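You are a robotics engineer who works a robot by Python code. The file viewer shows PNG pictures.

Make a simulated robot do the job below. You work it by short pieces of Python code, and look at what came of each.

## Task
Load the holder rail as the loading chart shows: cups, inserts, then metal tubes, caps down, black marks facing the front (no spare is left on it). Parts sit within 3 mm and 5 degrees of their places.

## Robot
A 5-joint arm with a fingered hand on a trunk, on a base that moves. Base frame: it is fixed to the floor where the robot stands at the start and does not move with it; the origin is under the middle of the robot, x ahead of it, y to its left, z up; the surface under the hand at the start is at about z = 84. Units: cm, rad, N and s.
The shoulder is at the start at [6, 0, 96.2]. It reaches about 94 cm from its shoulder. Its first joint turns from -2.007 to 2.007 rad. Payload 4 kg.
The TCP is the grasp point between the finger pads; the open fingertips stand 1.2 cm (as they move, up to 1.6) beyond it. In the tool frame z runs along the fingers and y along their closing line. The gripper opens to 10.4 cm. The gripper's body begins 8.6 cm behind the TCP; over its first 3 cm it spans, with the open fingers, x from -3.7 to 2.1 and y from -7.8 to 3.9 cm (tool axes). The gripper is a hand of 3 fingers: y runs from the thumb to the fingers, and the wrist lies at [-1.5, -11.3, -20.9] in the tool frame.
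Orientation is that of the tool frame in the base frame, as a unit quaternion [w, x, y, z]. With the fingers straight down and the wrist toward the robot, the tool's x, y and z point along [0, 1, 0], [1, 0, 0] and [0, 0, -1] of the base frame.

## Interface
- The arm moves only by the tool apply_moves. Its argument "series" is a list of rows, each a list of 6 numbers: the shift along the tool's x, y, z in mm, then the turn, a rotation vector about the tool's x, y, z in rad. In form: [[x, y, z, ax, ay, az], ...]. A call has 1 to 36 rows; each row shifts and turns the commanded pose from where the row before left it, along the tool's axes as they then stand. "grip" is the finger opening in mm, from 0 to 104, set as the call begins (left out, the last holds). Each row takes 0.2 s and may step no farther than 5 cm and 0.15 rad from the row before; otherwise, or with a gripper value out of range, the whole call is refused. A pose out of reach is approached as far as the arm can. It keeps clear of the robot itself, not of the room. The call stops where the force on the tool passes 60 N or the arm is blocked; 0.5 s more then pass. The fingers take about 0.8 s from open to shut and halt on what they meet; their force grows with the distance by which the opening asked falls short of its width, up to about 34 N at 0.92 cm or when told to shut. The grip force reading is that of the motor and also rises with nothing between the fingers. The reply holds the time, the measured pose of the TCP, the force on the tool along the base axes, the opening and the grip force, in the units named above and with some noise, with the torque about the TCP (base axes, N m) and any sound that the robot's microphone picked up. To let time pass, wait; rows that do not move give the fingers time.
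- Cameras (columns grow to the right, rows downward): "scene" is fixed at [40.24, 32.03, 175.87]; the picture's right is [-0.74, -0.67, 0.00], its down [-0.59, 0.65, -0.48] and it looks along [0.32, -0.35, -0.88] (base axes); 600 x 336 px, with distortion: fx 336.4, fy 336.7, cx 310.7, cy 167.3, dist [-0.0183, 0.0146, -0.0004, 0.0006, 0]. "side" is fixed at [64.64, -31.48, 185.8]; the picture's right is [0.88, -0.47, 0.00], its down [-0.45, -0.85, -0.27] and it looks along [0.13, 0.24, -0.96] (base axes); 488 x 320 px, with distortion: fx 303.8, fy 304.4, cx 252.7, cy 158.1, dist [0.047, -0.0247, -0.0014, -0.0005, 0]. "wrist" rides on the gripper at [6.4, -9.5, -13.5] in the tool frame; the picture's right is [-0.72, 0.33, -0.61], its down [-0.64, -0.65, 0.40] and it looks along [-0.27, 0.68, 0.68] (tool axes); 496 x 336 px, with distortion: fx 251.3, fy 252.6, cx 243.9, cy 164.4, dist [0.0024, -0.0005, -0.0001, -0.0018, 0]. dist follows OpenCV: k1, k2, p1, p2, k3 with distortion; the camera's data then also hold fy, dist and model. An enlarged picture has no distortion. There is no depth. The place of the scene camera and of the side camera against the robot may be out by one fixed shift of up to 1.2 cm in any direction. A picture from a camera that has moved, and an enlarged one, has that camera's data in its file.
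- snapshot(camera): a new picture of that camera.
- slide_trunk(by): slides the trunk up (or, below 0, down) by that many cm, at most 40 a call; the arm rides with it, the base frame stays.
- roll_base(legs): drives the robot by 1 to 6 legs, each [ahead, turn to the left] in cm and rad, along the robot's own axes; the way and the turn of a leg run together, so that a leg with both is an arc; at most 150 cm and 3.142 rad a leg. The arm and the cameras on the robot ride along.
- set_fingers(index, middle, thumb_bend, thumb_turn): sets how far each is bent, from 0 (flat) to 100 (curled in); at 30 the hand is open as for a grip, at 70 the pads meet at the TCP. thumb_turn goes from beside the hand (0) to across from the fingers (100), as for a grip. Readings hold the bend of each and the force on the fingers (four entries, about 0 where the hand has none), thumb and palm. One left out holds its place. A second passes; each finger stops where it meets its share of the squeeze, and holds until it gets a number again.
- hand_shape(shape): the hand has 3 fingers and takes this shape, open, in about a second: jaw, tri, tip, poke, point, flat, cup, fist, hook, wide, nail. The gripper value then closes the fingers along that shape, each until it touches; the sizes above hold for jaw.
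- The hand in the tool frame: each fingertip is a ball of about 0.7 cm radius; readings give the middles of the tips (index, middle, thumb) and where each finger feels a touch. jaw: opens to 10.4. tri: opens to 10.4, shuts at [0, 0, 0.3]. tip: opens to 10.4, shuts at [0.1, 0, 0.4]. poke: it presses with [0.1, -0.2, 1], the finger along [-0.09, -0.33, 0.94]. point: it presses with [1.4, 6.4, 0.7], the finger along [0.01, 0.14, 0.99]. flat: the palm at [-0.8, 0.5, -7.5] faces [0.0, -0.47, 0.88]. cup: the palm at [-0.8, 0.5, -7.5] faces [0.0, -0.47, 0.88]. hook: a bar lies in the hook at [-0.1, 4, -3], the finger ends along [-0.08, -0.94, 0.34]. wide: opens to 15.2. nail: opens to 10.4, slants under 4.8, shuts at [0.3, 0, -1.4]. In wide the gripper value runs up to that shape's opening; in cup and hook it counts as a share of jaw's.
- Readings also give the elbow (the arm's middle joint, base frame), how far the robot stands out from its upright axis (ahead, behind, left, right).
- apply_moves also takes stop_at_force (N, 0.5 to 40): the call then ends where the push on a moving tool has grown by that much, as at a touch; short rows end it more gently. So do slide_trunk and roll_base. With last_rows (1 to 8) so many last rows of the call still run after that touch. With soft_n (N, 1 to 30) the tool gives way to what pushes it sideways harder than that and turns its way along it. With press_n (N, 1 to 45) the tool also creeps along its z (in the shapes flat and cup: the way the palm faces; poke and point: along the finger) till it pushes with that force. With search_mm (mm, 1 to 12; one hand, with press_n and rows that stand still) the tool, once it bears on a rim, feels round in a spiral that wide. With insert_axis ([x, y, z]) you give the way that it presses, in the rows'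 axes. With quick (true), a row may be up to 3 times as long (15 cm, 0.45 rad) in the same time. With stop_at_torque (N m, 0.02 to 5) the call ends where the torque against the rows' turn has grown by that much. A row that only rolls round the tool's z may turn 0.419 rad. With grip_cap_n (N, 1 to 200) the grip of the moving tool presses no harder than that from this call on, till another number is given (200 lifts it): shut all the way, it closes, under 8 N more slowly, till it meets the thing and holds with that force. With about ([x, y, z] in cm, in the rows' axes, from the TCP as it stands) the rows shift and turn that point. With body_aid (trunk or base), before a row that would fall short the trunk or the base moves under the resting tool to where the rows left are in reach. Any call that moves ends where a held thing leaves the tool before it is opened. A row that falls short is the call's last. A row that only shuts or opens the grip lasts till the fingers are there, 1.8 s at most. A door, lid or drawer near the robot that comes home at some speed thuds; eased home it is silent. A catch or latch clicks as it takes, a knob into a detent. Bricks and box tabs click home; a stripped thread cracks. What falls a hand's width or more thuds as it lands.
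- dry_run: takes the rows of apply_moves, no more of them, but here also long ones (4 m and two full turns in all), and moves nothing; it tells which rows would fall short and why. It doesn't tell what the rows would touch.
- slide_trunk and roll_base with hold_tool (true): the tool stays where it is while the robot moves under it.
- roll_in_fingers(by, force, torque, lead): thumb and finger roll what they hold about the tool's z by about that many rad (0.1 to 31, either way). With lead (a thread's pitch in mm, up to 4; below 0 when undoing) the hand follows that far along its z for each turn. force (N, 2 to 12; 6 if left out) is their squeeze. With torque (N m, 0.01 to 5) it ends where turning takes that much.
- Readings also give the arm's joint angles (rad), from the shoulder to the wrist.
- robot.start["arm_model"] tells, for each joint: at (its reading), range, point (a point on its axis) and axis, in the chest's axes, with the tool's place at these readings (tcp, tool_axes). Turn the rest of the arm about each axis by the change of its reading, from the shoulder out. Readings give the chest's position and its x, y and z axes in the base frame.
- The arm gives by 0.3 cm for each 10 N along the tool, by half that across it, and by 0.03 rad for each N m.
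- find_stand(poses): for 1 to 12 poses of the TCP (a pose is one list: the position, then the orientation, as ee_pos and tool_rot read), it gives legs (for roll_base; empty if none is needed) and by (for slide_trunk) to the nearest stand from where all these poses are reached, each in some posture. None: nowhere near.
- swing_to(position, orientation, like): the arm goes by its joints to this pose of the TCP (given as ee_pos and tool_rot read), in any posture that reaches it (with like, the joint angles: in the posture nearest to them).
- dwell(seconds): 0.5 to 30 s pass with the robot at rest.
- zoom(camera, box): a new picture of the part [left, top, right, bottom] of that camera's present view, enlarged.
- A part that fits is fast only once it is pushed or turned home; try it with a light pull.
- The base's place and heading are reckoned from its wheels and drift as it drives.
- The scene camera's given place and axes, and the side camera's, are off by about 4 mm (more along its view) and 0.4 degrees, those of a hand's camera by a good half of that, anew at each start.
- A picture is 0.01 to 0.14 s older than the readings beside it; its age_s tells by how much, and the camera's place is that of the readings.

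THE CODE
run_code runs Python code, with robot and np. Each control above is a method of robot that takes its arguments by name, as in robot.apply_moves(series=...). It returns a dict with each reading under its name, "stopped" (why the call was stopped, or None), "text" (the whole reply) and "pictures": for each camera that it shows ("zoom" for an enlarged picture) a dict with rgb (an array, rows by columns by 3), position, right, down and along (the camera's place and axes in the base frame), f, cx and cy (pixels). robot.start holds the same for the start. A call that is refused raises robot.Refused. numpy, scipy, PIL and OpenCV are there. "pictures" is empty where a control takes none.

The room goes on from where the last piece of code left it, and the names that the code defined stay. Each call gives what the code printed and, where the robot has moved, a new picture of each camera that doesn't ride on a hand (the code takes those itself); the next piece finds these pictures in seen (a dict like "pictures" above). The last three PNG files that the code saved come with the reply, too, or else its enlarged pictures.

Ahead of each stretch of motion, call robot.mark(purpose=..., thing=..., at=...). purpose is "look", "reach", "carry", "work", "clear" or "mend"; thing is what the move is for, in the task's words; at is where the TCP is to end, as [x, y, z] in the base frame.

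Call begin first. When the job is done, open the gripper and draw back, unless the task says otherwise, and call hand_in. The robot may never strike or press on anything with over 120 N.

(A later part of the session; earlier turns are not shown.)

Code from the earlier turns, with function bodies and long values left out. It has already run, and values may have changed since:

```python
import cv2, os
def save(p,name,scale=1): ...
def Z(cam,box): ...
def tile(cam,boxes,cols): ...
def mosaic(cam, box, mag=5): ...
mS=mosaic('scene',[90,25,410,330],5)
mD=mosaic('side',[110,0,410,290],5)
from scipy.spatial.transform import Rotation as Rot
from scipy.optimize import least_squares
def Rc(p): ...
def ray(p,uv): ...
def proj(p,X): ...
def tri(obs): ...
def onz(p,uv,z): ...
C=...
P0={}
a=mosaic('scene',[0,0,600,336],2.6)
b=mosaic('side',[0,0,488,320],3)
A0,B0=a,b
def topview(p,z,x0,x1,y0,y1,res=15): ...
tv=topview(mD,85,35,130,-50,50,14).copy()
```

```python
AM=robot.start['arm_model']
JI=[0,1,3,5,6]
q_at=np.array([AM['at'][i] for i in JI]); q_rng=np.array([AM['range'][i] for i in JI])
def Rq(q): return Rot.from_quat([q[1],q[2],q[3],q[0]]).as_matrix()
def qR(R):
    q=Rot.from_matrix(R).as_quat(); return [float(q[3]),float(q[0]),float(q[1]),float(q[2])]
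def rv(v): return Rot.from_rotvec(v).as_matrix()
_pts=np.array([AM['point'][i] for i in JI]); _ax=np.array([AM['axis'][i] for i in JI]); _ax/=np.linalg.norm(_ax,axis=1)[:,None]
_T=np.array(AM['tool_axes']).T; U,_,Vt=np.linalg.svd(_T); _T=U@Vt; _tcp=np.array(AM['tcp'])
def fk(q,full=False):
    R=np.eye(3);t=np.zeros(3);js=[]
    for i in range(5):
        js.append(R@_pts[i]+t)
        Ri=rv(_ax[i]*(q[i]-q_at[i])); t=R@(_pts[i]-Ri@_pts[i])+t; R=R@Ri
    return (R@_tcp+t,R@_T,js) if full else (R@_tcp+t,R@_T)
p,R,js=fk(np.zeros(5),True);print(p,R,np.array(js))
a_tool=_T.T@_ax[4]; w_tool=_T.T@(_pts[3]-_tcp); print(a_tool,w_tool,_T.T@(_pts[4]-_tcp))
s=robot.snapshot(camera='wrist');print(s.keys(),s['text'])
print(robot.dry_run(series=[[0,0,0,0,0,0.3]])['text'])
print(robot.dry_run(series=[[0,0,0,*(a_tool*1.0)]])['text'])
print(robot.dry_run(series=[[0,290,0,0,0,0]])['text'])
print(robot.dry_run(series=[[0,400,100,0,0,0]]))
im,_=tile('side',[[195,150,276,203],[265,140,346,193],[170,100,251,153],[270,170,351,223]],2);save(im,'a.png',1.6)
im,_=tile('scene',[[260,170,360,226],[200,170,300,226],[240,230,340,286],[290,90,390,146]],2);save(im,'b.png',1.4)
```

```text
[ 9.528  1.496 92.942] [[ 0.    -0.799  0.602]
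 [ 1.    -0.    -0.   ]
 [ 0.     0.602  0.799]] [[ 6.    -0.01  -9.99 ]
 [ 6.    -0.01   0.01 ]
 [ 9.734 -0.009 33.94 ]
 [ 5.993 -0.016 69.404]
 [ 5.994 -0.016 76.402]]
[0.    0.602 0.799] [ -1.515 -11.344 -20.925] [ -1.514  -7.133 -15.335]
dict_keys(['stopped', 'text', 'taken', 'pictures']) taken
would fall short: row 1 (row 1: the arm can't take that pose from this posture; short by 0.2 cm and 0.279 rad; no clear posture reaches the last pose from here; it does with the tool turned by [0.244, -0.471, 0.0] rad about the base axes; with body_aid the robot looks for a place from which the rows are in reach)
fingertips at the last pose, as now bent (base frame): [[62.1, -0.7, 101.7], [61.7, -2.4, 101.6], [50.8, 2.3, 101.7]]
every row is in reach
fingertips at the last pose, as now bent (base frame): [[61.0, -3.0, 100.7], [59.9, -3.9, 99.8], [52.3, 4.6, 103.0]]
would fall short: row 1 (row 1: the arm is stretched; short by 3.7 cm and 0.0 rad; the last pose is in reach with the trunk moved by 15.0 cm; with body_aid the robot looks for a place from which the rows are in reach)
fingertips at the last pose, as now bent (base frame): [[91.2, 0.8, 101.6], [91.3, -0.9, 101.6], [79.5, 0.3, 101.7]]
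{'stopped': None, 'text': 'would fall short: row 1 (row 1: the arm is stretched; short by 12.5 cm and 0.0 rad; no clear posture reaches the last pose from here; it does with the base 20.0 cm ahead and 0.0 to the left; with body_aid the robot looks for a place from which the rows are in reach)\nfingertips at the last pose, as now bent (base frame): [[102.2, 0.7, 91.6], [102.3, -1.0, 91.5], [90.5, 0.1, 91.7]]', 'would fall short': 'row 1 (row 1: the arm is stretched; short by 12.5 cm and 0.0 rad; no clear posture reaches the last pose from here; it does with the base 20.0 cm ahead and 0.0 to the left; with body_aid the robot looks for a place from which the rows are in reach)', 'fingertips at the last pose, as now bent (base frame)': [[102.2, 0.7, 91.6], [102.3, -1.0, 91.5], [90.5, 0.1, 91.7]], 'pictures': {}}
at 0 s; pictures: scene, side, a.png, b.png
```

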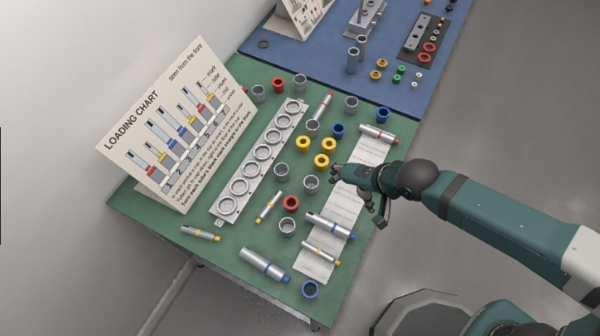

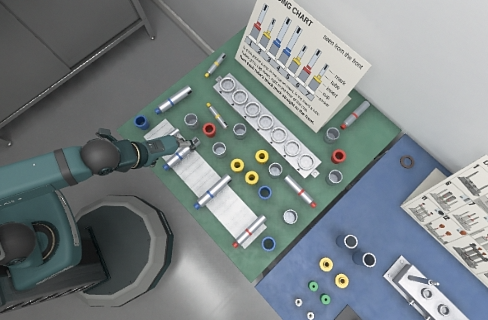

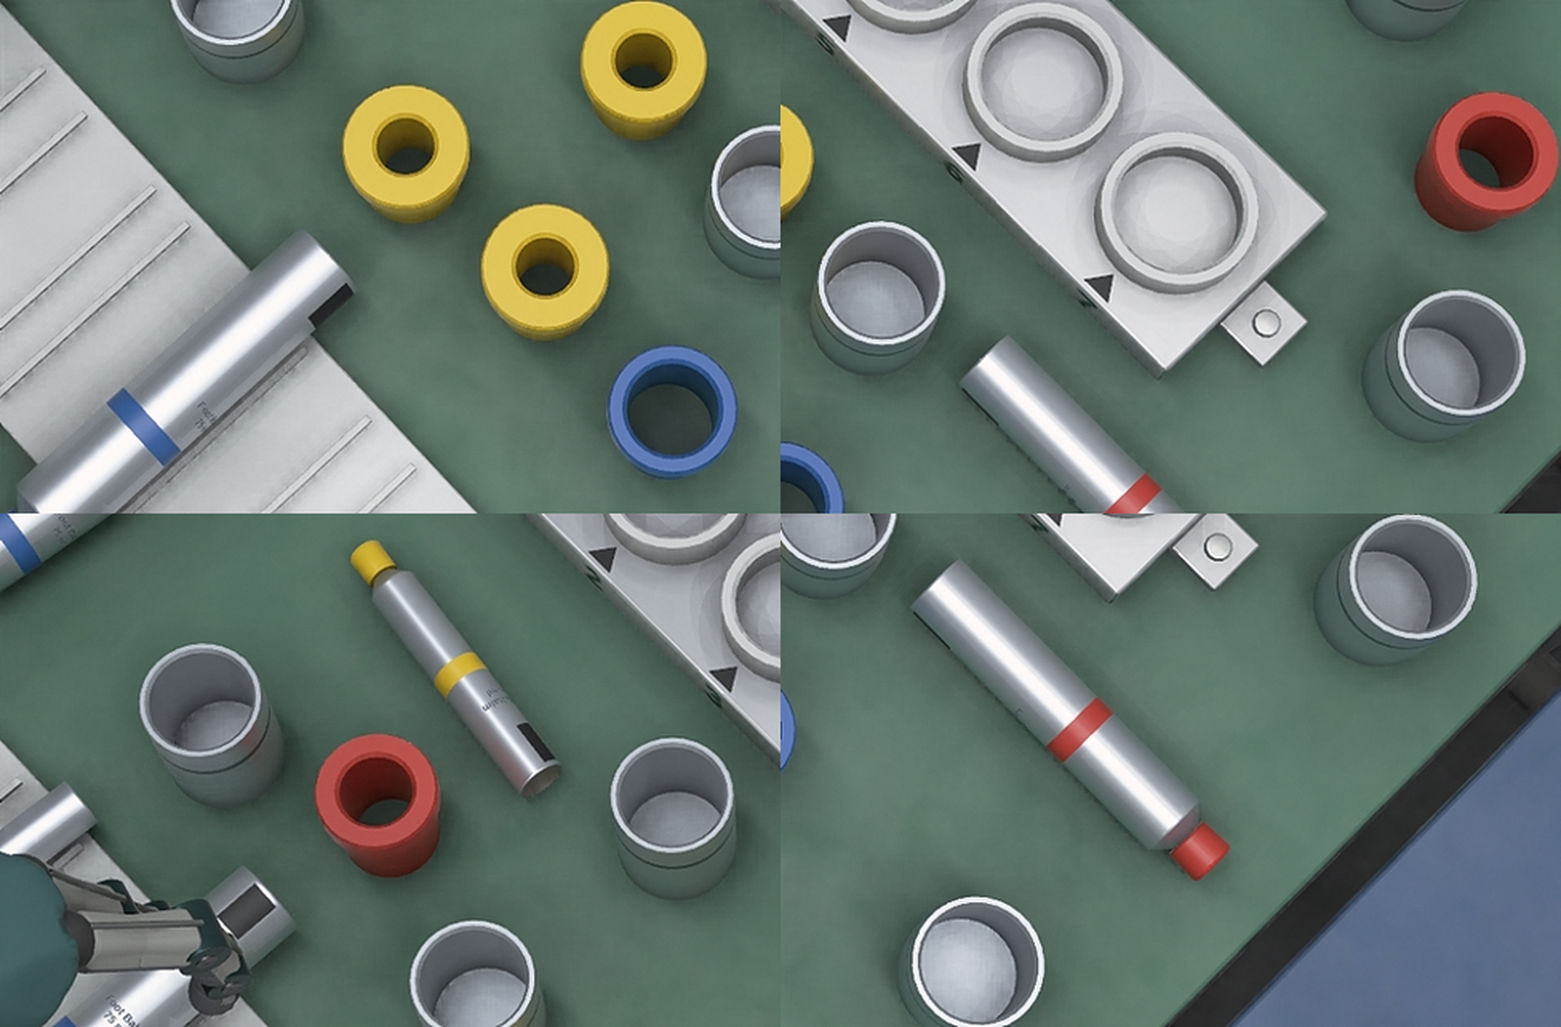

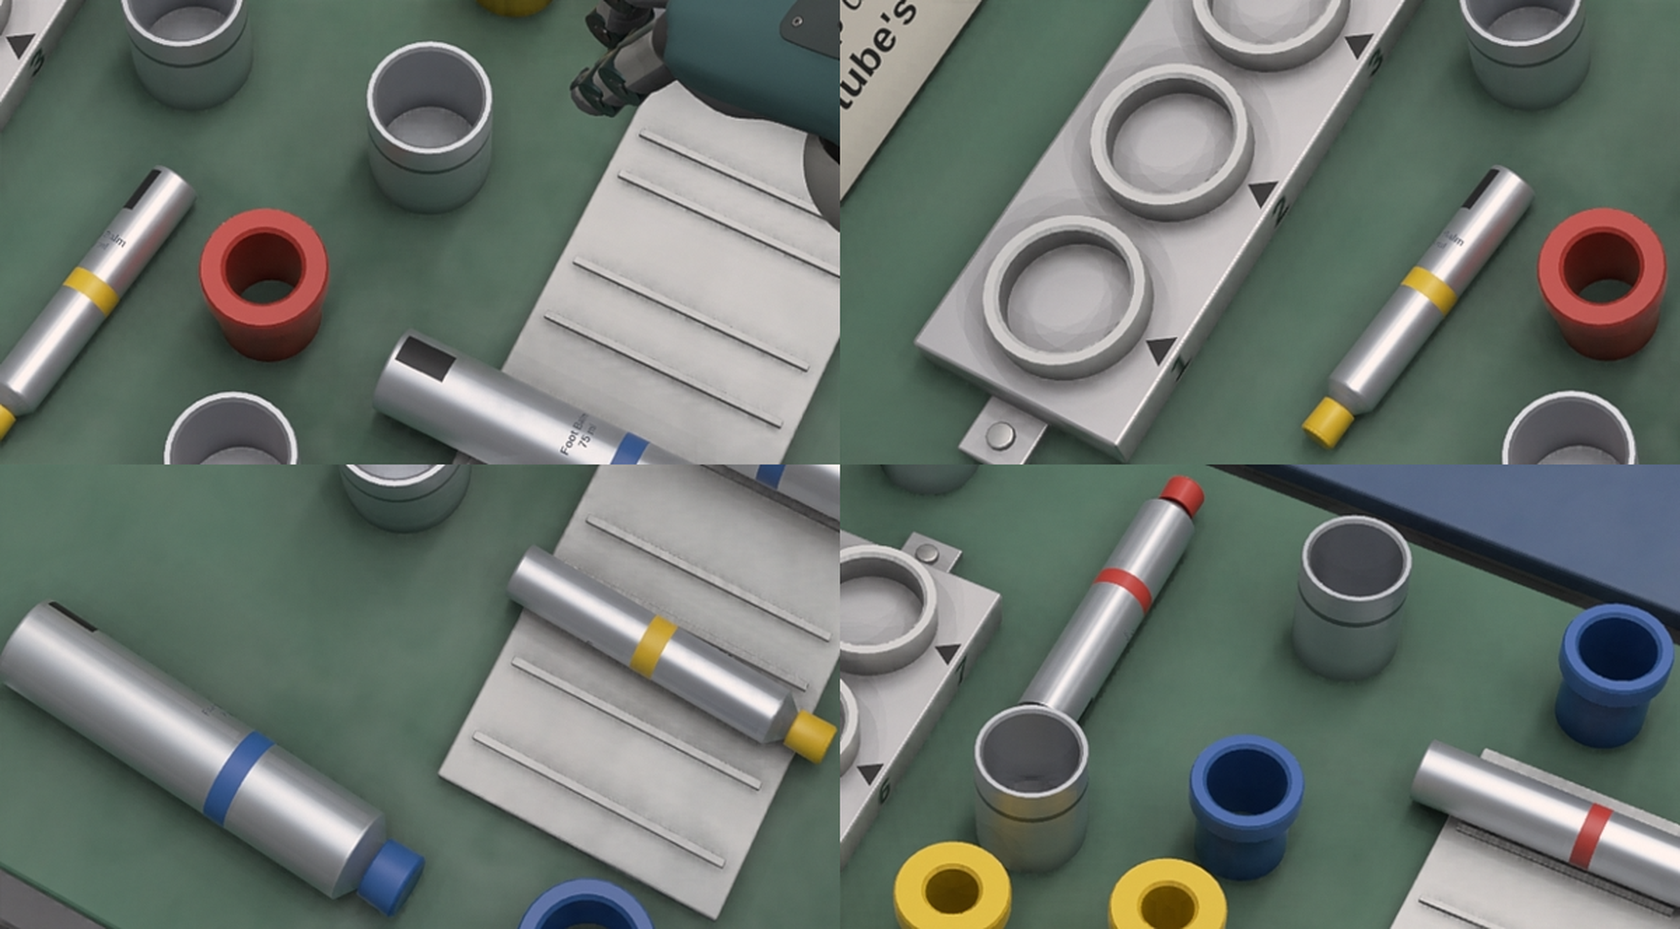

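```python
from scipy.ndimage import map_coordinates, gaussian_filter, gaussian_filter1d
BASE={c:robot.start['pictures'][c] for c in ['scene','side']}
def lookat(cam,X,mag=6,base=None):
    base=base or BASE[cam]
    H,W=base['rgb'].shape[:2]; u,v=proj(base,X); tw,th=W/mag,H/mag
    x0=min(max(u-tw/2,0),W-tw); y0=min(max(v-th/2,0),H-th)
    return Z(cam,[float(x0),float(y0),float(x0+tw),float(y0+th)])
def samp(p,X,sig=0.7):
    key='_g%.1f'%sig
    if key not in p: p[key]=np.stack([gaussian_filter(p['rgb'][...,c].astype(float),sig) for c in range(3)],-1)
    uv=proj(p,X)
    return np.stack([map_coordinates(p[key][...,c],[uv[...,1],uv[...,0]],order=1,mode='nearest') for c in range(3)],-1)
def polar(p,c,rs,ths,E=np.eye(3)):
    X=c+rs[None,:,None]*(np.cos(ths)[:,None,None]*E[0]+np.sin(ths)[:,None,None]*E[1])
    return samp(p,X)
def radprof(p,c,rmax=3.2):
    rs=np.arange(0.6,rmax,0.01);ths=np.linspace(0,2*np.pi,120,endpoint=False)
    I=polar(p,c,rs,ths); return rs,I
def fitring(p,c,radii,signs=None,win=0.12,search=0.3,E=np.eye(3),mask=None,freer=True):
    c=np.array(c,float); ths=np.linspace(0,2*np.pi,144,endpoint=False)
    if mask is not None: ths=ths[mask(ths)]
    dirs=np.cos(ths)[:,None]*E[0]+np.sin(ths)[:,None]*E[1]
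    signs=signs or [0]*len(radii)
    def gr(d,s): return np.linalg.norm(d,axis=-1) if s==0 else np.maximum(s*d.sum(-1)/1.73,0)
    if search>0:
        g=np.arange(-search,search+1e-6,0.04); G=np.stack(np.meshgrid(g,g),-1).reshape(-1,2)
        cs=c+G[:,:1]*E[0]+G[:,1:]*E[1]; sc=0
        for r,s in zip(radii,signs):
            d=samp(p,cs[:,None,:]+(r+0.04)*dirs[None,::2],1.0)-samp(p,cs[:,None,:]+(r-0.04)*dirs[None,::2],1.0)
            sc=sc+np.sqrt(gr(d,s)).mean(1)
        c=cs[np.argmax(sc)]
    radii=list(radii)
    for it in range(3):
        pts=[]
        for k,(r,s) in enumerate(zip(radii,signs)):
            rs=r+np.arange(-win,win+1e-6,0.01)
            d=samp(p,c+(rs[None,:,None]+0.02)*dirs[:,None,:])-samp(p,c+(rs[None,:,None]-0.02)*dirs[:,None,:])
            g=gaussian_filter1d(gr(d,s),1.5,axis=1); j=g.argmax(1); ok=(j>0)&(j<len(rs)-1)&(g.max(1)>1.5)
            for i in np.where(ok)[0]: pts.append((k,rs[j[i]]*np.cos(ths[i]),rs[j[i]]*np.sin(ths[i])))
        pts=np.array(pts);kk=pts[:,0].astype(int)
        if freer:
            f=lambda x:np.hypot(pts[:,1]-x[0],pts[:,2]-x[1])-x[2:][kk]
            s=least_squares(f,[0,0]+radii,loss='cauchy',f_scale=0.015); radii=list(s.x[2:])
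        else:
            f=lambda x:np.hypot(pts[:,1]-x[0],pts[:,2]-x[1])-np.array(radii)[kk]
            s=least_squares(f,[0,0],loss='cauchy',f_scale=0.015)
        c=c+s.x[0]*E[0]+s.x[1]*E[1]; win=max(win*0.8,0.07)
    return c,np.array(radii),float((np.abs(s.fun)<0.03).sum()/len(ths)/len(radii))
import matplotlib
```

```text
Traceback (most recent call last):
  File "code7", line 50, in <module>
    import matplotlib
ModuleNotFoundError: No module named 'matplotlib'
at 0 s; pictures: none, as the robot has not moved
```

```python
ZP={}
for k in ['p%d'%i for i in range(1,8)]+['cA','cB','cC','cD','cE','cF','cG','r1','r2','y1','y2','y3','b1','b2','b3']:
    ZP[k]={c:lookat(c,P0[k]) for c in ['scene','side']}
def rect(p,c,half=3.2,res=60,E=np.eye(3),circles=()):
    g=np.arange(half,-half,-1/res); X=np.asarray(c)+g[:,None,None]*E[0]+g[None,:,None]*E[1]
    uv=proj(p,X).astype(np.float32); im=cv2.remap(p['rgb'],uv[...,0],uv[...,1],cv2.INTER_CUBIC)
    for r in circles:
        for t in np.linspace(0,2*np.pi,36,endpoint=False):
            cv2.circle(im,(int(round((half+r*np.cos(t))*res)),int(round((half+r*np.sin(t))*res))),1,(0,255,0),-1)
    return im
def grid(ims,cols):
    h=max(i.shape[0] for i in ims);w=max(i.shape[1] for i in ims);rows=(len(ims)+cols-1)//cols
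    o=np.zeros((h*rows,w*cols,3),np.uint8)
    for i,r in enumerate(ims): o[(i//cols)*h:(i//cols)*h+r.shape[0],(i%cols)*w:(i%cols)*w+r.shape[1]]=r
    return o
ims=[rect(ZP[k][c],P0[k],res=50,circles=(1,2,3)) for c in ['scene','side'] for k in ['p4','cC','r1','y2','b1']]
save(grid(ims,5),'a.png')
```

```text
at 0 s; pictures: a.png
```

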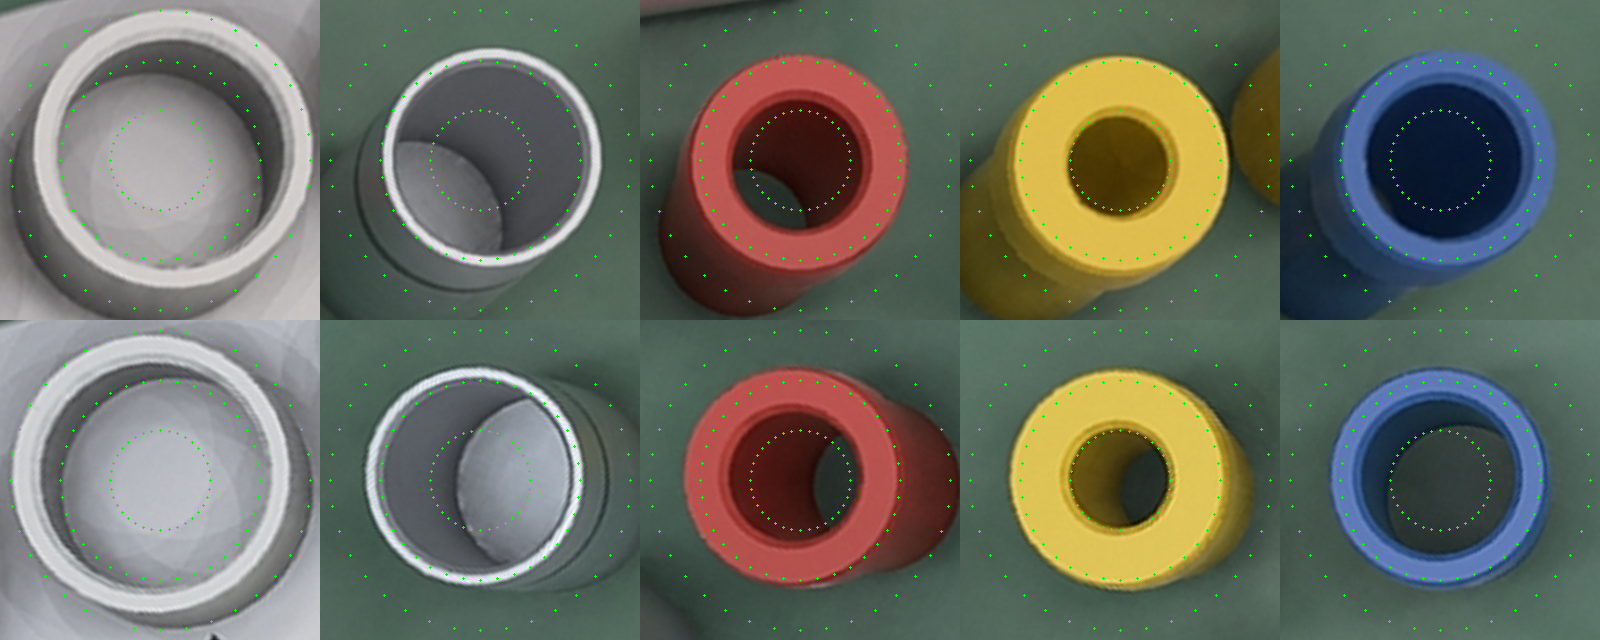

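```python
RAD={'p':[2.4,2.77],'c':[2.0,2.18],'r':[1.43,2.14],'y':[1.13,2.14],'b':[1.72,2.12]}
FIT={};P1={}
def meas(pics,X,radii,search=0.45,**kw):
    obs=[];info=[]
    for p in pics:
        c,r,q=fitring(p,X,radii,signs=[1,-1],search=search,**kw); obs.append((p,proj(p,c)));info.append((r,round(q,2)))
    X,e=tri(obs); return X,e,obs,info
for k in ZP:
    X,e,obs,info=meas([ZP[k]['scene'],ZP[k]['side']],P0[k],RAD[k[0]] if k[0]!='r' else RAD['r']) if k[0] not in 'r' else (P0[k],0,0,0)
    if k[0]=='r':
        obs=[];info=[]
        for c in ['scene','side']:
            cc,r,q=fitring(ZP[k][c],P0[k],RAD['r'],search=0.45); obs.append((ZP[k][c],proj(ZP[k][c],cc)));info.append((r,q))
        X,e=tri(obs)
    X,e,obs,info=meas([ZP[k]['scene'],ZP[k]['side']],X,RAD[k[0]],search=0.15)
    P1[k]=X;FIT[k]=obs
    print(k,X,round(e,3),info)
ims=[rect(ZP[k][c],P1[k],res=30,circles=RAD[k[0]]) for k in ZP for c in ['scene','side']]
save(grid(ims,8),'a.png')
```

```text
p1 [82.58  21.542 86.379] 0.065 [(array([2.412, 2.763]), 0.92), (array([2.402, 2.756]), 0.84)]
p2 [84.324 15.139 86.393] 0.06 [(array([2.409, 2.763]), 0.92), (array([2.405, 2.754]), 0.95)]
p3 [86.065  8.743 86.419] 0.054 [(array([2.41 , 2.765]), 0.9), (array([2.405, 2.755]), 0.96)]
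p4 [87.796  2.344 86.46 ] 0.041 [(array([2.408, 2.763]), 0.9), (array([2.404, 2.75 ]), 1.0)]
p5 [89.522 -4.048 86.502] 0.021 [(array([2.406, 2.762]), 0.89), (array([2.403, 2.748]), 0.99)]
p6 [ 91.255 -10.432  86.536] 0.021 [(array([2.403, 2.762]), 0.82), (array([2.403, 2.745]), 1.0)]
p7 [ 92.986 -16.802  86.59 ] 0.011 [(array([2.399, 2.761]), 0.87), (array([2.4  , 2.739]), 1.0)]
cA [65.022 14.492 88.473] 0.092 [(array([1.984, 2.168]), 1.0), (array([1.98 , 2.152]), 1.0)]
cB [78.2    3.381 88.496] 0.047 [(array([1.978, 2.163]), 1.0), (array([1.978, 2.151]), 1.0)]
cC [68.939  0.555 88.538] 0.076 [(array([1.981, 2.163]), 1.0), (array([1.977, 2.152]), 1.0)]
cD [ 82.093 -14.606  88.624] 0.027 [(array([1.973, 2.16 ]), 0.98), (array([1.971, 2.147]), 1.0)]
cE [ 78.766 -30.169  88.779] 0.031 [(array([1.969, 2.159]), 1.0), (array([1.966, 2.145]), 1.0)]
cF [105.473 -12.912  88.507] 0.025 [(array([1.962, 2.156]), 0.83), (array([1.972, 2.146]), 1.0)]
cG [ 98.214 -25.921  88.641] 0.027 [(array([1.965, 2.16 ]), 0.9), (array([1.971, 2.144]), 1.0)]
r1 [69.08   8.802 87.698] 0.088 [(array([1.457, 2.131]), 0.91), (array([1.449, 2.123]), 0.97)]
r2 [103.418 -20.418  87.791] 0.033 [(array([1.442, 2.142]), 0.77), (array([1.449, 2.117]), 0.98)]
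y1 [80.456 -8.361 87.814] 0.04 [(array([1.14 , 2.134]), 0.81), (array([1.151, 2.128]), 0.8)]
y2 [71.701 -7.184 87.844] 0.068 [(array([1.149, 2.134]), 0.74), (array([1.152, 2.126]), 0.81)]
y3 [ 73.963 -13.216  87.865] 0.048 [(array([1.141, 2.137]), 0.8), (array([0.999, 2.142]), 0.81)]
b1 [ 75.447 -19.549  87.915] 0.055 [(array([1.695, 2.126]), 0.86), (array([1.699, 2.108]), 1.0)]
b2 [ 68.698 -34.14   88.101] 0.074 [(array([1.695, 2.124]), 0.88), (array([1.694, 2.104]), 1.0)]
b3 [49.406 22.452 87.688] 0.148 [(array([1.713, 2.134]), 1.0), (array([1.703, 2.123]), 0.92)]
at 0 s; pictures: a.png
```

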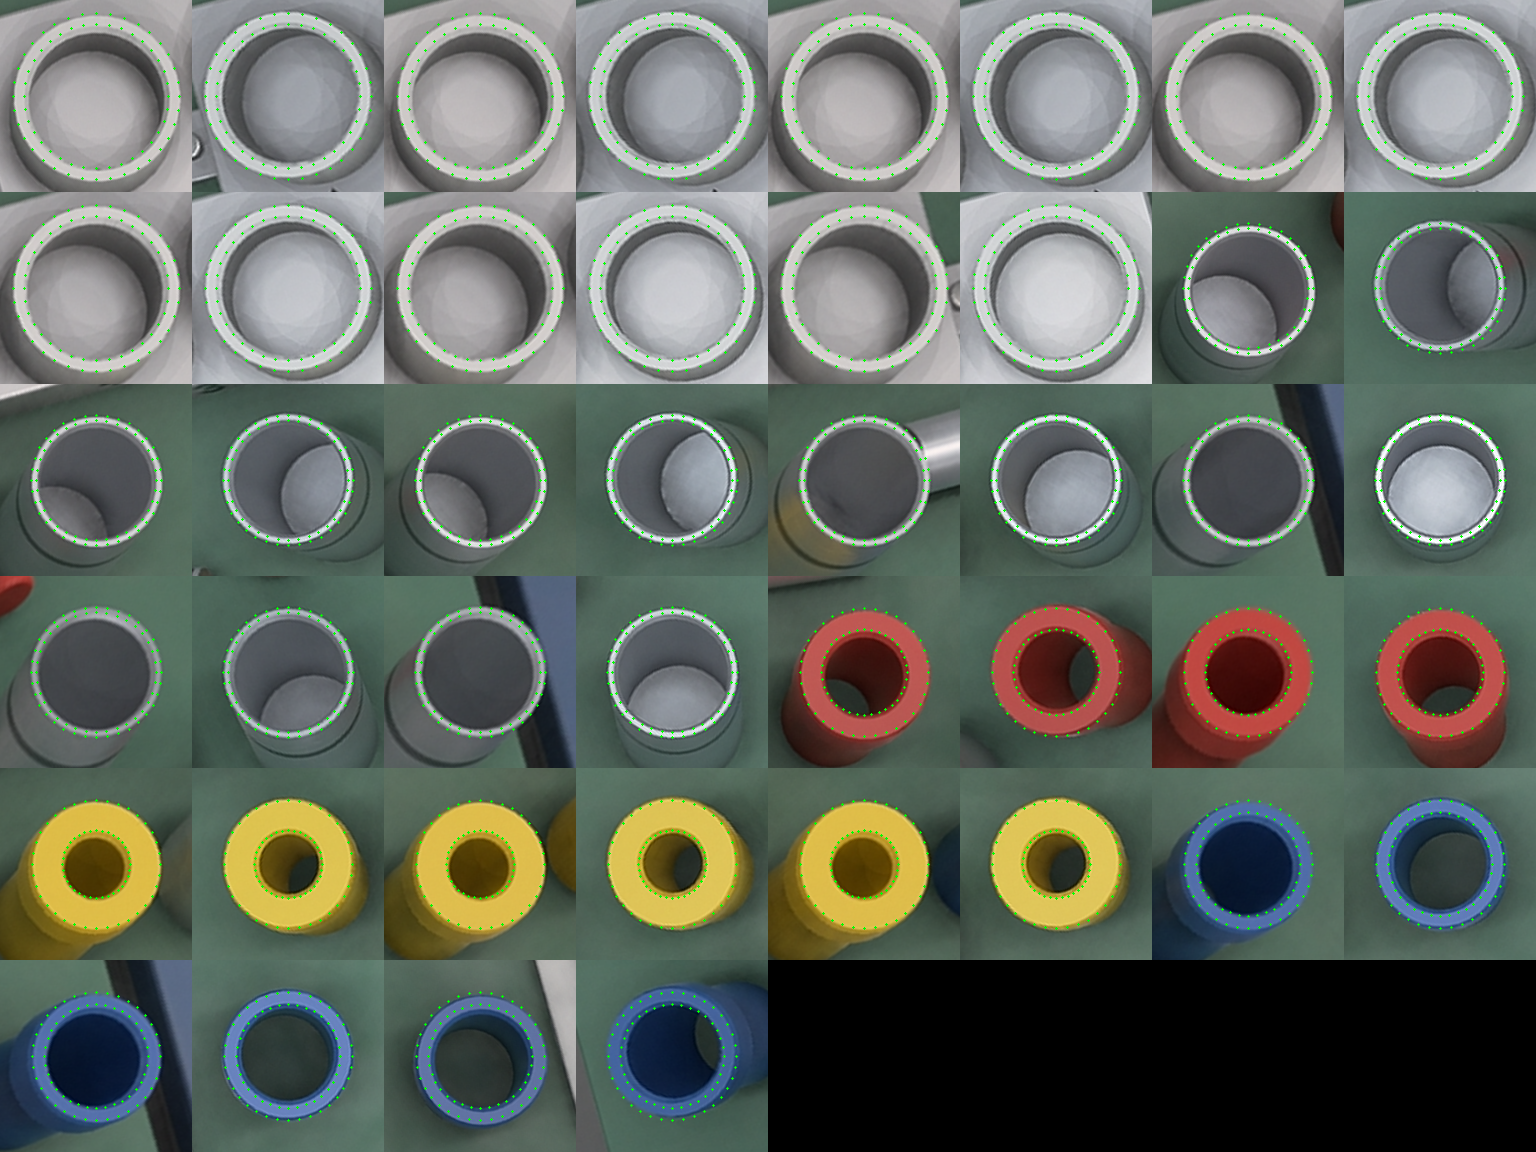

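```python
def wsnap():
    return robot.snapshot(camera='wrist')['pictures']['wrist']
W0=wsnap(); print({k:v for k,v in W0.items() if k!='rgb'})
WZ={}
for k in ['p1','p2','p3','p4','p5','cA','cB','cC','r1','y2','b2']:
    WZ[k]=lookat('wrist',P1[k],mag=4,base=W0)
print([WZ[k]['position'] for k in WZ])
ims=[rect(WZ[k],P1[k],half=4,res=40,circles=RAD[k[0]]) for k in WZ]
save(grid(ims,4),'a.png')
```

```text
{'position': array([ 47.16,   7.35, 115.47]), 'right': array([ 0.322, -0.715,  0.62 ]), 'down': array([-0.657, -0.641, -0.398]), 'along': array([ 0.682, -0.279, -0.676]), 'f': 251.3, 'cx': 243.9, 'cy': 164.4, 'fy': 252.6, 'dist': array([ 0.002, -0.001, -0.   , -0.002,  0.   ]), 'model': 'radial', 'age_s': 0.045}
[array([ 47.16,   7.35, 115.47]), array([ 47.16,   7.35, 115.47]), array([ 47.16,   7.35, 115.47]), array([ 47.16,   7.35, 115.47]), array([ 47.16,   7.35, 115.47]), array([ 47.16,   7.35, 115.47]), array([ 47.16,   7.35, 115.47]), array([ 47.16,   7.35, 115.47]), array([ 47.16,   7.35, 115.47]), array([ 47.16,   7.35, 115.47]), array([ 47.16,   7.35, 115.47])]
at 0 s; pictures: a.png
```

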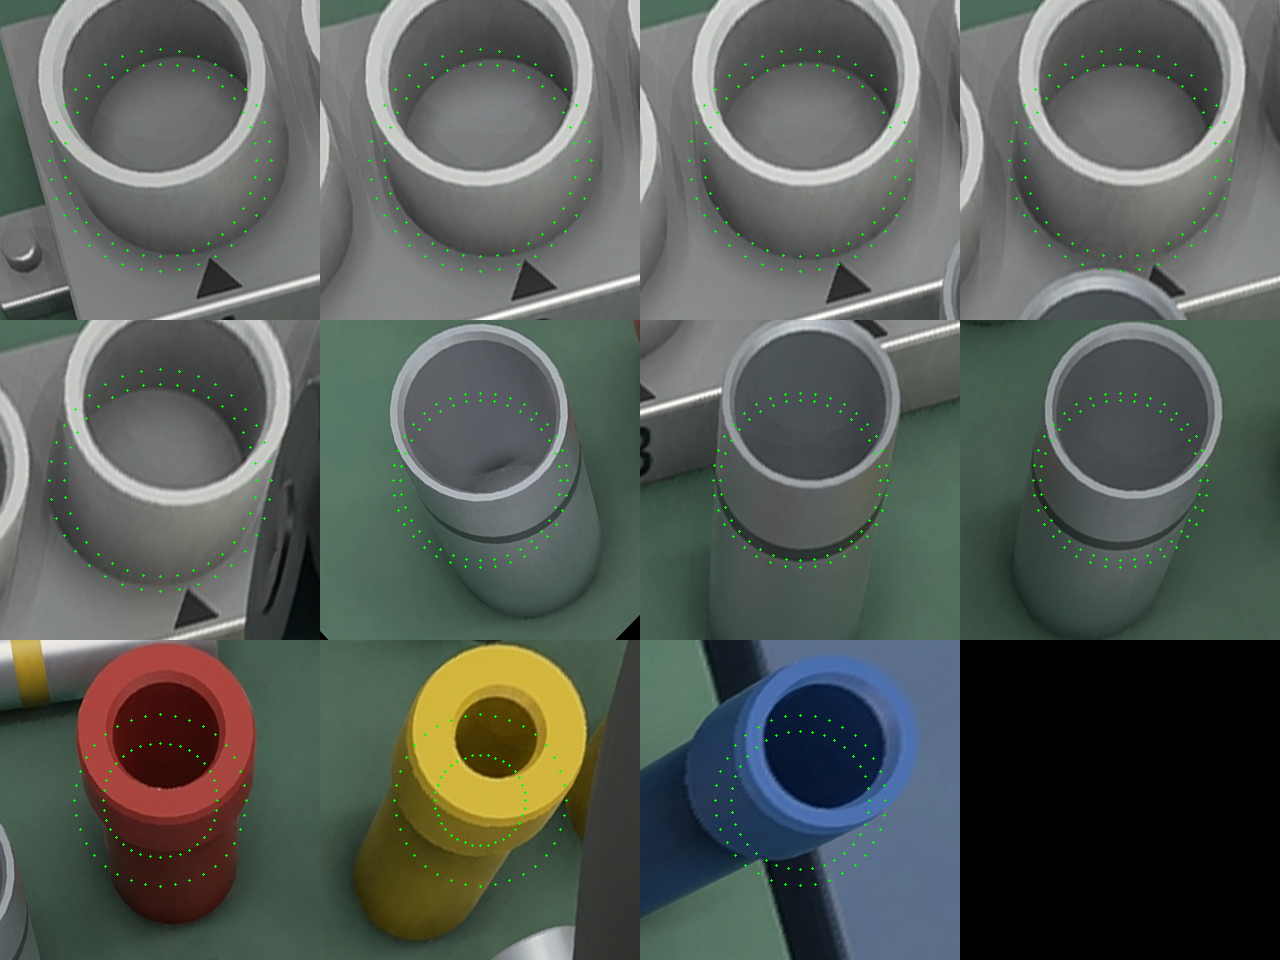

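```python
OBS=[] # (cam, pic, key, uv, radius_ratio)
for k in FIT:
    for cam,(p,uv) in zip(['scene','side'],FIT[k]): OBS.append((cam,p,k,uv))
off={'p1':(2.1,0.2),'p2':(2.1,0),'p3':(2.15,-0.15),'p4':(2.15,-0.3),'p5':(2.2,-0.45),'cA':(1.7,0),'cB':(2.0,-0.25),'cC':(1.75,-0.35),'r1':(1.7,-0.15),'y2':(1.7,-0.5),'b2':(1.5,-0.7)}
WF={}
for k in WZ:
    c,r,q=fitring(WZ[k],P1[k]+np.array([*off[k],0]),[x*1.01 for x in RAD[k[0]]],signs=[1,-1],search=0.3); print(k,c-P1[k],r,q)
    WF[k]=(c,r,q)
    if q>0.5: OBS.append(('wrist',WZ[k],k,proj(WZ[k],c)))
def corr(p,d):
    # d: shift (3), small rotation (3) in base axes
    R=rv(d[3:6]); o=dict(p)
    o['position']=np.array(p['position'])+d[:3]
    for a in ['right','down','along']: o[a]=R@np.array(p[a])
    return o
keys=list(P1)
def unpack(x):
    sh=x[:3]; cs={'scene':np.r_[sh+x[3:6],x[6:9]],'side':np.r_[sh+x[9:12],x[12:15]],'wrist':x[15:21]}
    zs=dict(p=x[21],c=x[22],r=x[23],y=x[23],b=x[23])
    pts={k:np.array([x[24+2*i],x[25+2*i],zs[k[0]]]) for i,k in enumerate(keys)}
    return cs,pts
def res(x):
    cs,pts=unpack(x); r=[]
    for cam,p,k,uv in OBS:
        pc=corr(p,cs[cam]); d=np.linalg.norm(pts[k]-pc['position'])
        r+=list((proj(pc,pts[k])-uv)/p['f']*d/0.012)
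    r+=list(x[:3]/0.7)+list(x[3:6]/0.3)+list(x[6:9]/0.005)+list(x[9:12]/0.3)+list(x[12:15]/0.005)+list(x[15:18]/0.15)+list(x[18:21]/0.003)
    return np.array(r)
x0=np.r_[np.zeros(21),86.5,88.5,87.8,np.array([P1[k][:2] for k in keys]).ravel()]
s=least_squares(res,x0,loss='soft_l1'); cs,P2=unpack(s.x)
print(s.x[:24]);print(np.round(s.fun[:-21],1));print(P2)
cov=np.linalg.inv(s.jac.T@s.jac);print(np.sqrt(np.diag(cov))[:30])
```

```text
p1 [2.157 0.215 0.   ] [2.474 2.833] 0.9201388888888888
p2 [2.191 0.039 0.   ] [2.47  2.831] 0.9097222222222222
p3 [ 2.196 -0.133  0.   ] [2.464 2.83 ] 0.9131944444444444
p4 [ 2.2   -0.288  0.   ] [2.458 2.825] 0.90625
p5 [ 2.201 -0.429  0.   ] [2.456 2.818] 0.8472222222222222
cA [1.697 0.041 0.   ] [2.036 2.217] 0.9756944444444444
cB [ 2.025 -0.263  0.   ] [2.027 2.212] 0.8680555555555556
cC [ 1.753 -0.324  0.   ] [2.027 2.211] 1.0
r1 [ 1.77  -0.128  0.   ] [1.488 2.184] 0.8020833333333334
y2 [ 1.725 -0.476  0.   ] [1.177 2.172] 0.8784722222222222
b2 [ 1.493 -0.793  0.   ] [1.723 2.156] 0.8020833333333334
[ 0.992 -0.039  0.636  0.023 -0.203 -0.221  0.001 -0.004 -0.002  0.085  0.191  0.561 -0.005 -0.     0.001 -0.027  0.002 -0.022 -0.001 -0.002 -0.001 87.235
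 89.256 88.475]
[ 0.1  0.7  0.4 -0.1 -0.2 -0.1 -0.1  0.1 -0.3 -0.4 -0.6  0.5 -0.2 -0.2 -0.2  0.3  0.3  0.2  0.4 -0.3 -0.4 -0.4 -0.4  0.3 -0.5 -0.1 -0.2  0.5  0.1  0.1  0.6
 -0.2  0.5  0.1  0.3 -0.5 -0.  -0.2 -0.2 -0.4  0.2  0.   0.1 -0.2  0.1 -0.3 -0.1 -0.2  0.   0.2  0.1  0.   0.4 -0.1  0.  -0.4  0.  -0.7 -0.5  0.2  0.6  0.1
  0.3 -0.5 -0.1  0.4  0.2  0.2 -0.2  0.6  0.2  0.6  0.8  0.2  0.4 -0.6 -0.5 -0.3 -0.4  0.3 -0.4  0.1 -0.   0.4 -0.  -0.1 -0.1 -0.   0.2  0.1  0.   0.1  0.2
 -0.4  0.  -0.1 -0.2  0.2 -0.3  0.4 -0.1  0.1  0.1  0.3 -0.1 -0.5  0.2 -0.3 -0.   0. ]
{'p1': array([83.722, 21.315, 87.235]), 'p2': array([85.474, 14.926, 87.235]), 'p3': array([87.224,  8.539, 87.235]), 'p4': array([88.976,  2.147, 87.235]), 'p5': array([90.724, -4.247, 87.235]), 'p6': array([ 92.477, -10.641,  87.235]), 'p7': array([ 94.237, -17.029,  87.235]), 'cA': array([66.183, 14.301, 89.256]), 'cB': array([79.369,  3.197, 89.256]), 'cC': array([70.109,  0.382, 89.256]), 'cD': array([ 83.31 , -14.812,  89.256]), 'cE': array([ 80.019, -30.453,  89.256]), 'cF': array([106.707, -13.13 ,  89.256]), 'cG': array([ 99.502, -26.181,  89.256]), 'r1': array([70.24 ,  8.613, 88.475]), 'r2': array([104.689, -20.658,  88.475]), 'y1': array([81.659, -8.554, 88.475]), 'y2': array([72.889, -7.371, 88.475]), 'y3': array([ 75.163, -13.415,  88.475]), 'b1': array([ 76.664, -19.772,  88.475]), 'b2': array([ 69.924, -34.463,  88.475]), 'b3': array([50.58 , 22.244, 88.475])}
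[0.273 0.299 0.559 0.245 0.348 0.361 0.001 0.001 0.002 0.252 0.351 0.391 0.001 0.001 0.002 0.153 0.147 0.151 0.001 0.001 0.002 0.265 0.252 0.257 0.313 0.198
 0.322 0.181 0.333 0.175]
at 0 s; pictures: none, as the robot has not moved
```

```python
CS=cs
def cz(p,cam): return corr(p,CS[cam])
ang=np.arctan2(P2['p7'][0]-P2['p1'][0],P2['p1'][1]-P2['p7'][1]); print(np.degrees(ang))
N=np.array([np.cos(ang),np.sin(ang),0]);S=np.array([-np.sin(ang),np.cos(ang),0]);UP=np.array([0,0,1.])
def ns(X): X=np.asarray(X,float); return np.array([X@N,X@S,X[2]])
def W(n,s,z): return n*N+s*S+z*UP
for k in P2: print(k,ns(P2[k]))
A1,B1_=cz(A0,'scene'),cz(B0,'side')
for nm,uv,zs in [('legL1',(463,122),(0,)),('legL2',(45,435),(0,)),('shelfL1',(445,75),(10,15,20)),('shelfL2',(15,385),(10,15,20)),('skirt1',(468,12),(0,)),('skirt2',(630,170),(0,))]:
    print(nm,[ns(onz(B1_,uv,z)) for z in zs])
for nm,uv,zs in [('wheel',(820,858),(0,5,10)),('wheelB',(522,690),(0,5)),('skirt',(383,870),(0,)),('skirt',(510,680),(0,)),('strip',(808,845),(10,20,30,50,70)),('strip2',(500,672),(10,20,30,50,70))]:
    print(nm,[ns(onz(A1,uv,z)) for z in zs])
def topns(p,z,n0,n1,s0,s1,res=6,step=20):
    a=np.arange(n1,n0,-1/res); b=np.arange(s1,s0,-1/res)
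    X=a[:,None,None]*N+b[None,:,None]*S+z*UP
    uv=proj(p,X).astype(np.float32); tv=cv2.remap(p['rgb'],uv[...,0],uv[...,1],cv2.INTER_LINEAR).copy()
    if step:
        for x in range(int(np.ceil(n0/step))*step,int(n1),step):
            cv2.line(tv,(0,int((n1-x)*res)),(3000,int((n1-x)*res)),(255,255,255),1);cv2.putText(tv,str(x),(2,int((n1-x)*res)),0,0.5,(255,255,0),1)
        for y in range(int(np.ceil(s0/step))*step,int(s1),step):
            cv2.line(tv,(int((s1-y)*res),0),(int((s1-y)*res),3000),(255,255,255),1);cv2.putText(tv,str(y),(int((s1-y)*res),15),0,0.5,(255,255,0),1)
    return tv
save(grid([topns(B1_,0,-40,150,-60,160,3.6),topns(A1,0,-40,150,-60,160,3.6)],2),'a.png')
save(topns(cz(mD,'side'),85.5,42,122,-62,20,18,10),'b.png')
```

```text
15.33458231566324
p1 [86.379 -1.584 87.235]
p2 [86.379 -8.21  87.235]
p3 [ 86.377 -14.832  87.235]
p4 [ 86.376 -21.46   87.235]
p5 [ 86.371 -28.088  87.235]
p6 [ 86.37  -34.718  87.235]
p7 [ 86.379 -41.344  87.235]
cA [67.608 -3.71  89.256]
cB [ 77.389 -17.906  89.256]
cC [ 67.714 -18.172  89.256]
cD [ 76.427 -36.316  89.256]
cE [ 69.117 -50.53   89.256]
cF [ 99.435 -40.882  89.256]
cG [ 89.036 -51.562  89.256]
r1 [ 70.017 -10.268  88.475]
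r2 [ 95.498 -47.608  88.475]
y1 [ 76.49  -29.845  88.475]
y2 [ 68.344 -26.384  88.475]
y3 [ 68.939 -32.815  88.475]
b1 [ 68.706 -39.343  88.475]
b2 [ 58.321 -51.728  88.475]
b3 [54.662  8.076 88.475]
legL1 [array([ 99.116, 100.131,   0.   ])]
legL2 [array([-14.813, 100.55 ,   0.   ])]
shelfL1 [array([101.549, 104.798,  10.   ]), array([100.237, 100.493,  15.   ]), array([98.924, 96.188, 20.   ])]
shelfL2 [array([ -9.742, 106.25 ,  10.   ]), array([ -7.91 , 101.904,  15.   ]), array([-6.078, 97.558, 20.   ])]
skirt1 [array([119.656, 123.926,   0.   ])]
skirt2 [array([119.37 ,  63.175,   0.   ])]
wheel [array([50.563, 11.527,  0.   ]), array([50.496, 11.76 ,  5.   ]), array([50.428, 11.993, 10.   ])]
wheelB [array([116.652,  11.46 ,   0.   ]), array([114.711,  11.695,   5.   ])]
skirt [array([120.131,  49.098,   0.   ])]
skirt [array([119.948,  10.937,   0.   ])]
strip [array([53.177, 11.124, 10.   ]), array([52.877, 11.642, 20.   ]), array([52.578, 12.161, 30.   ]), array([51.978, 13.198, 50.   ]), array([51.379, 14.235, 70.   ])]
strip2 [array([118.457,  11.073,  10.   ]), array([114.231,  11.594,  20.   ]), array([110.006,  12.116,  30.   ]), array([101.555,  13.159,  50.   ]), array([93.104, 14.202, 70.   ])]
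at 0 s; pictures: a.png, b.png
```

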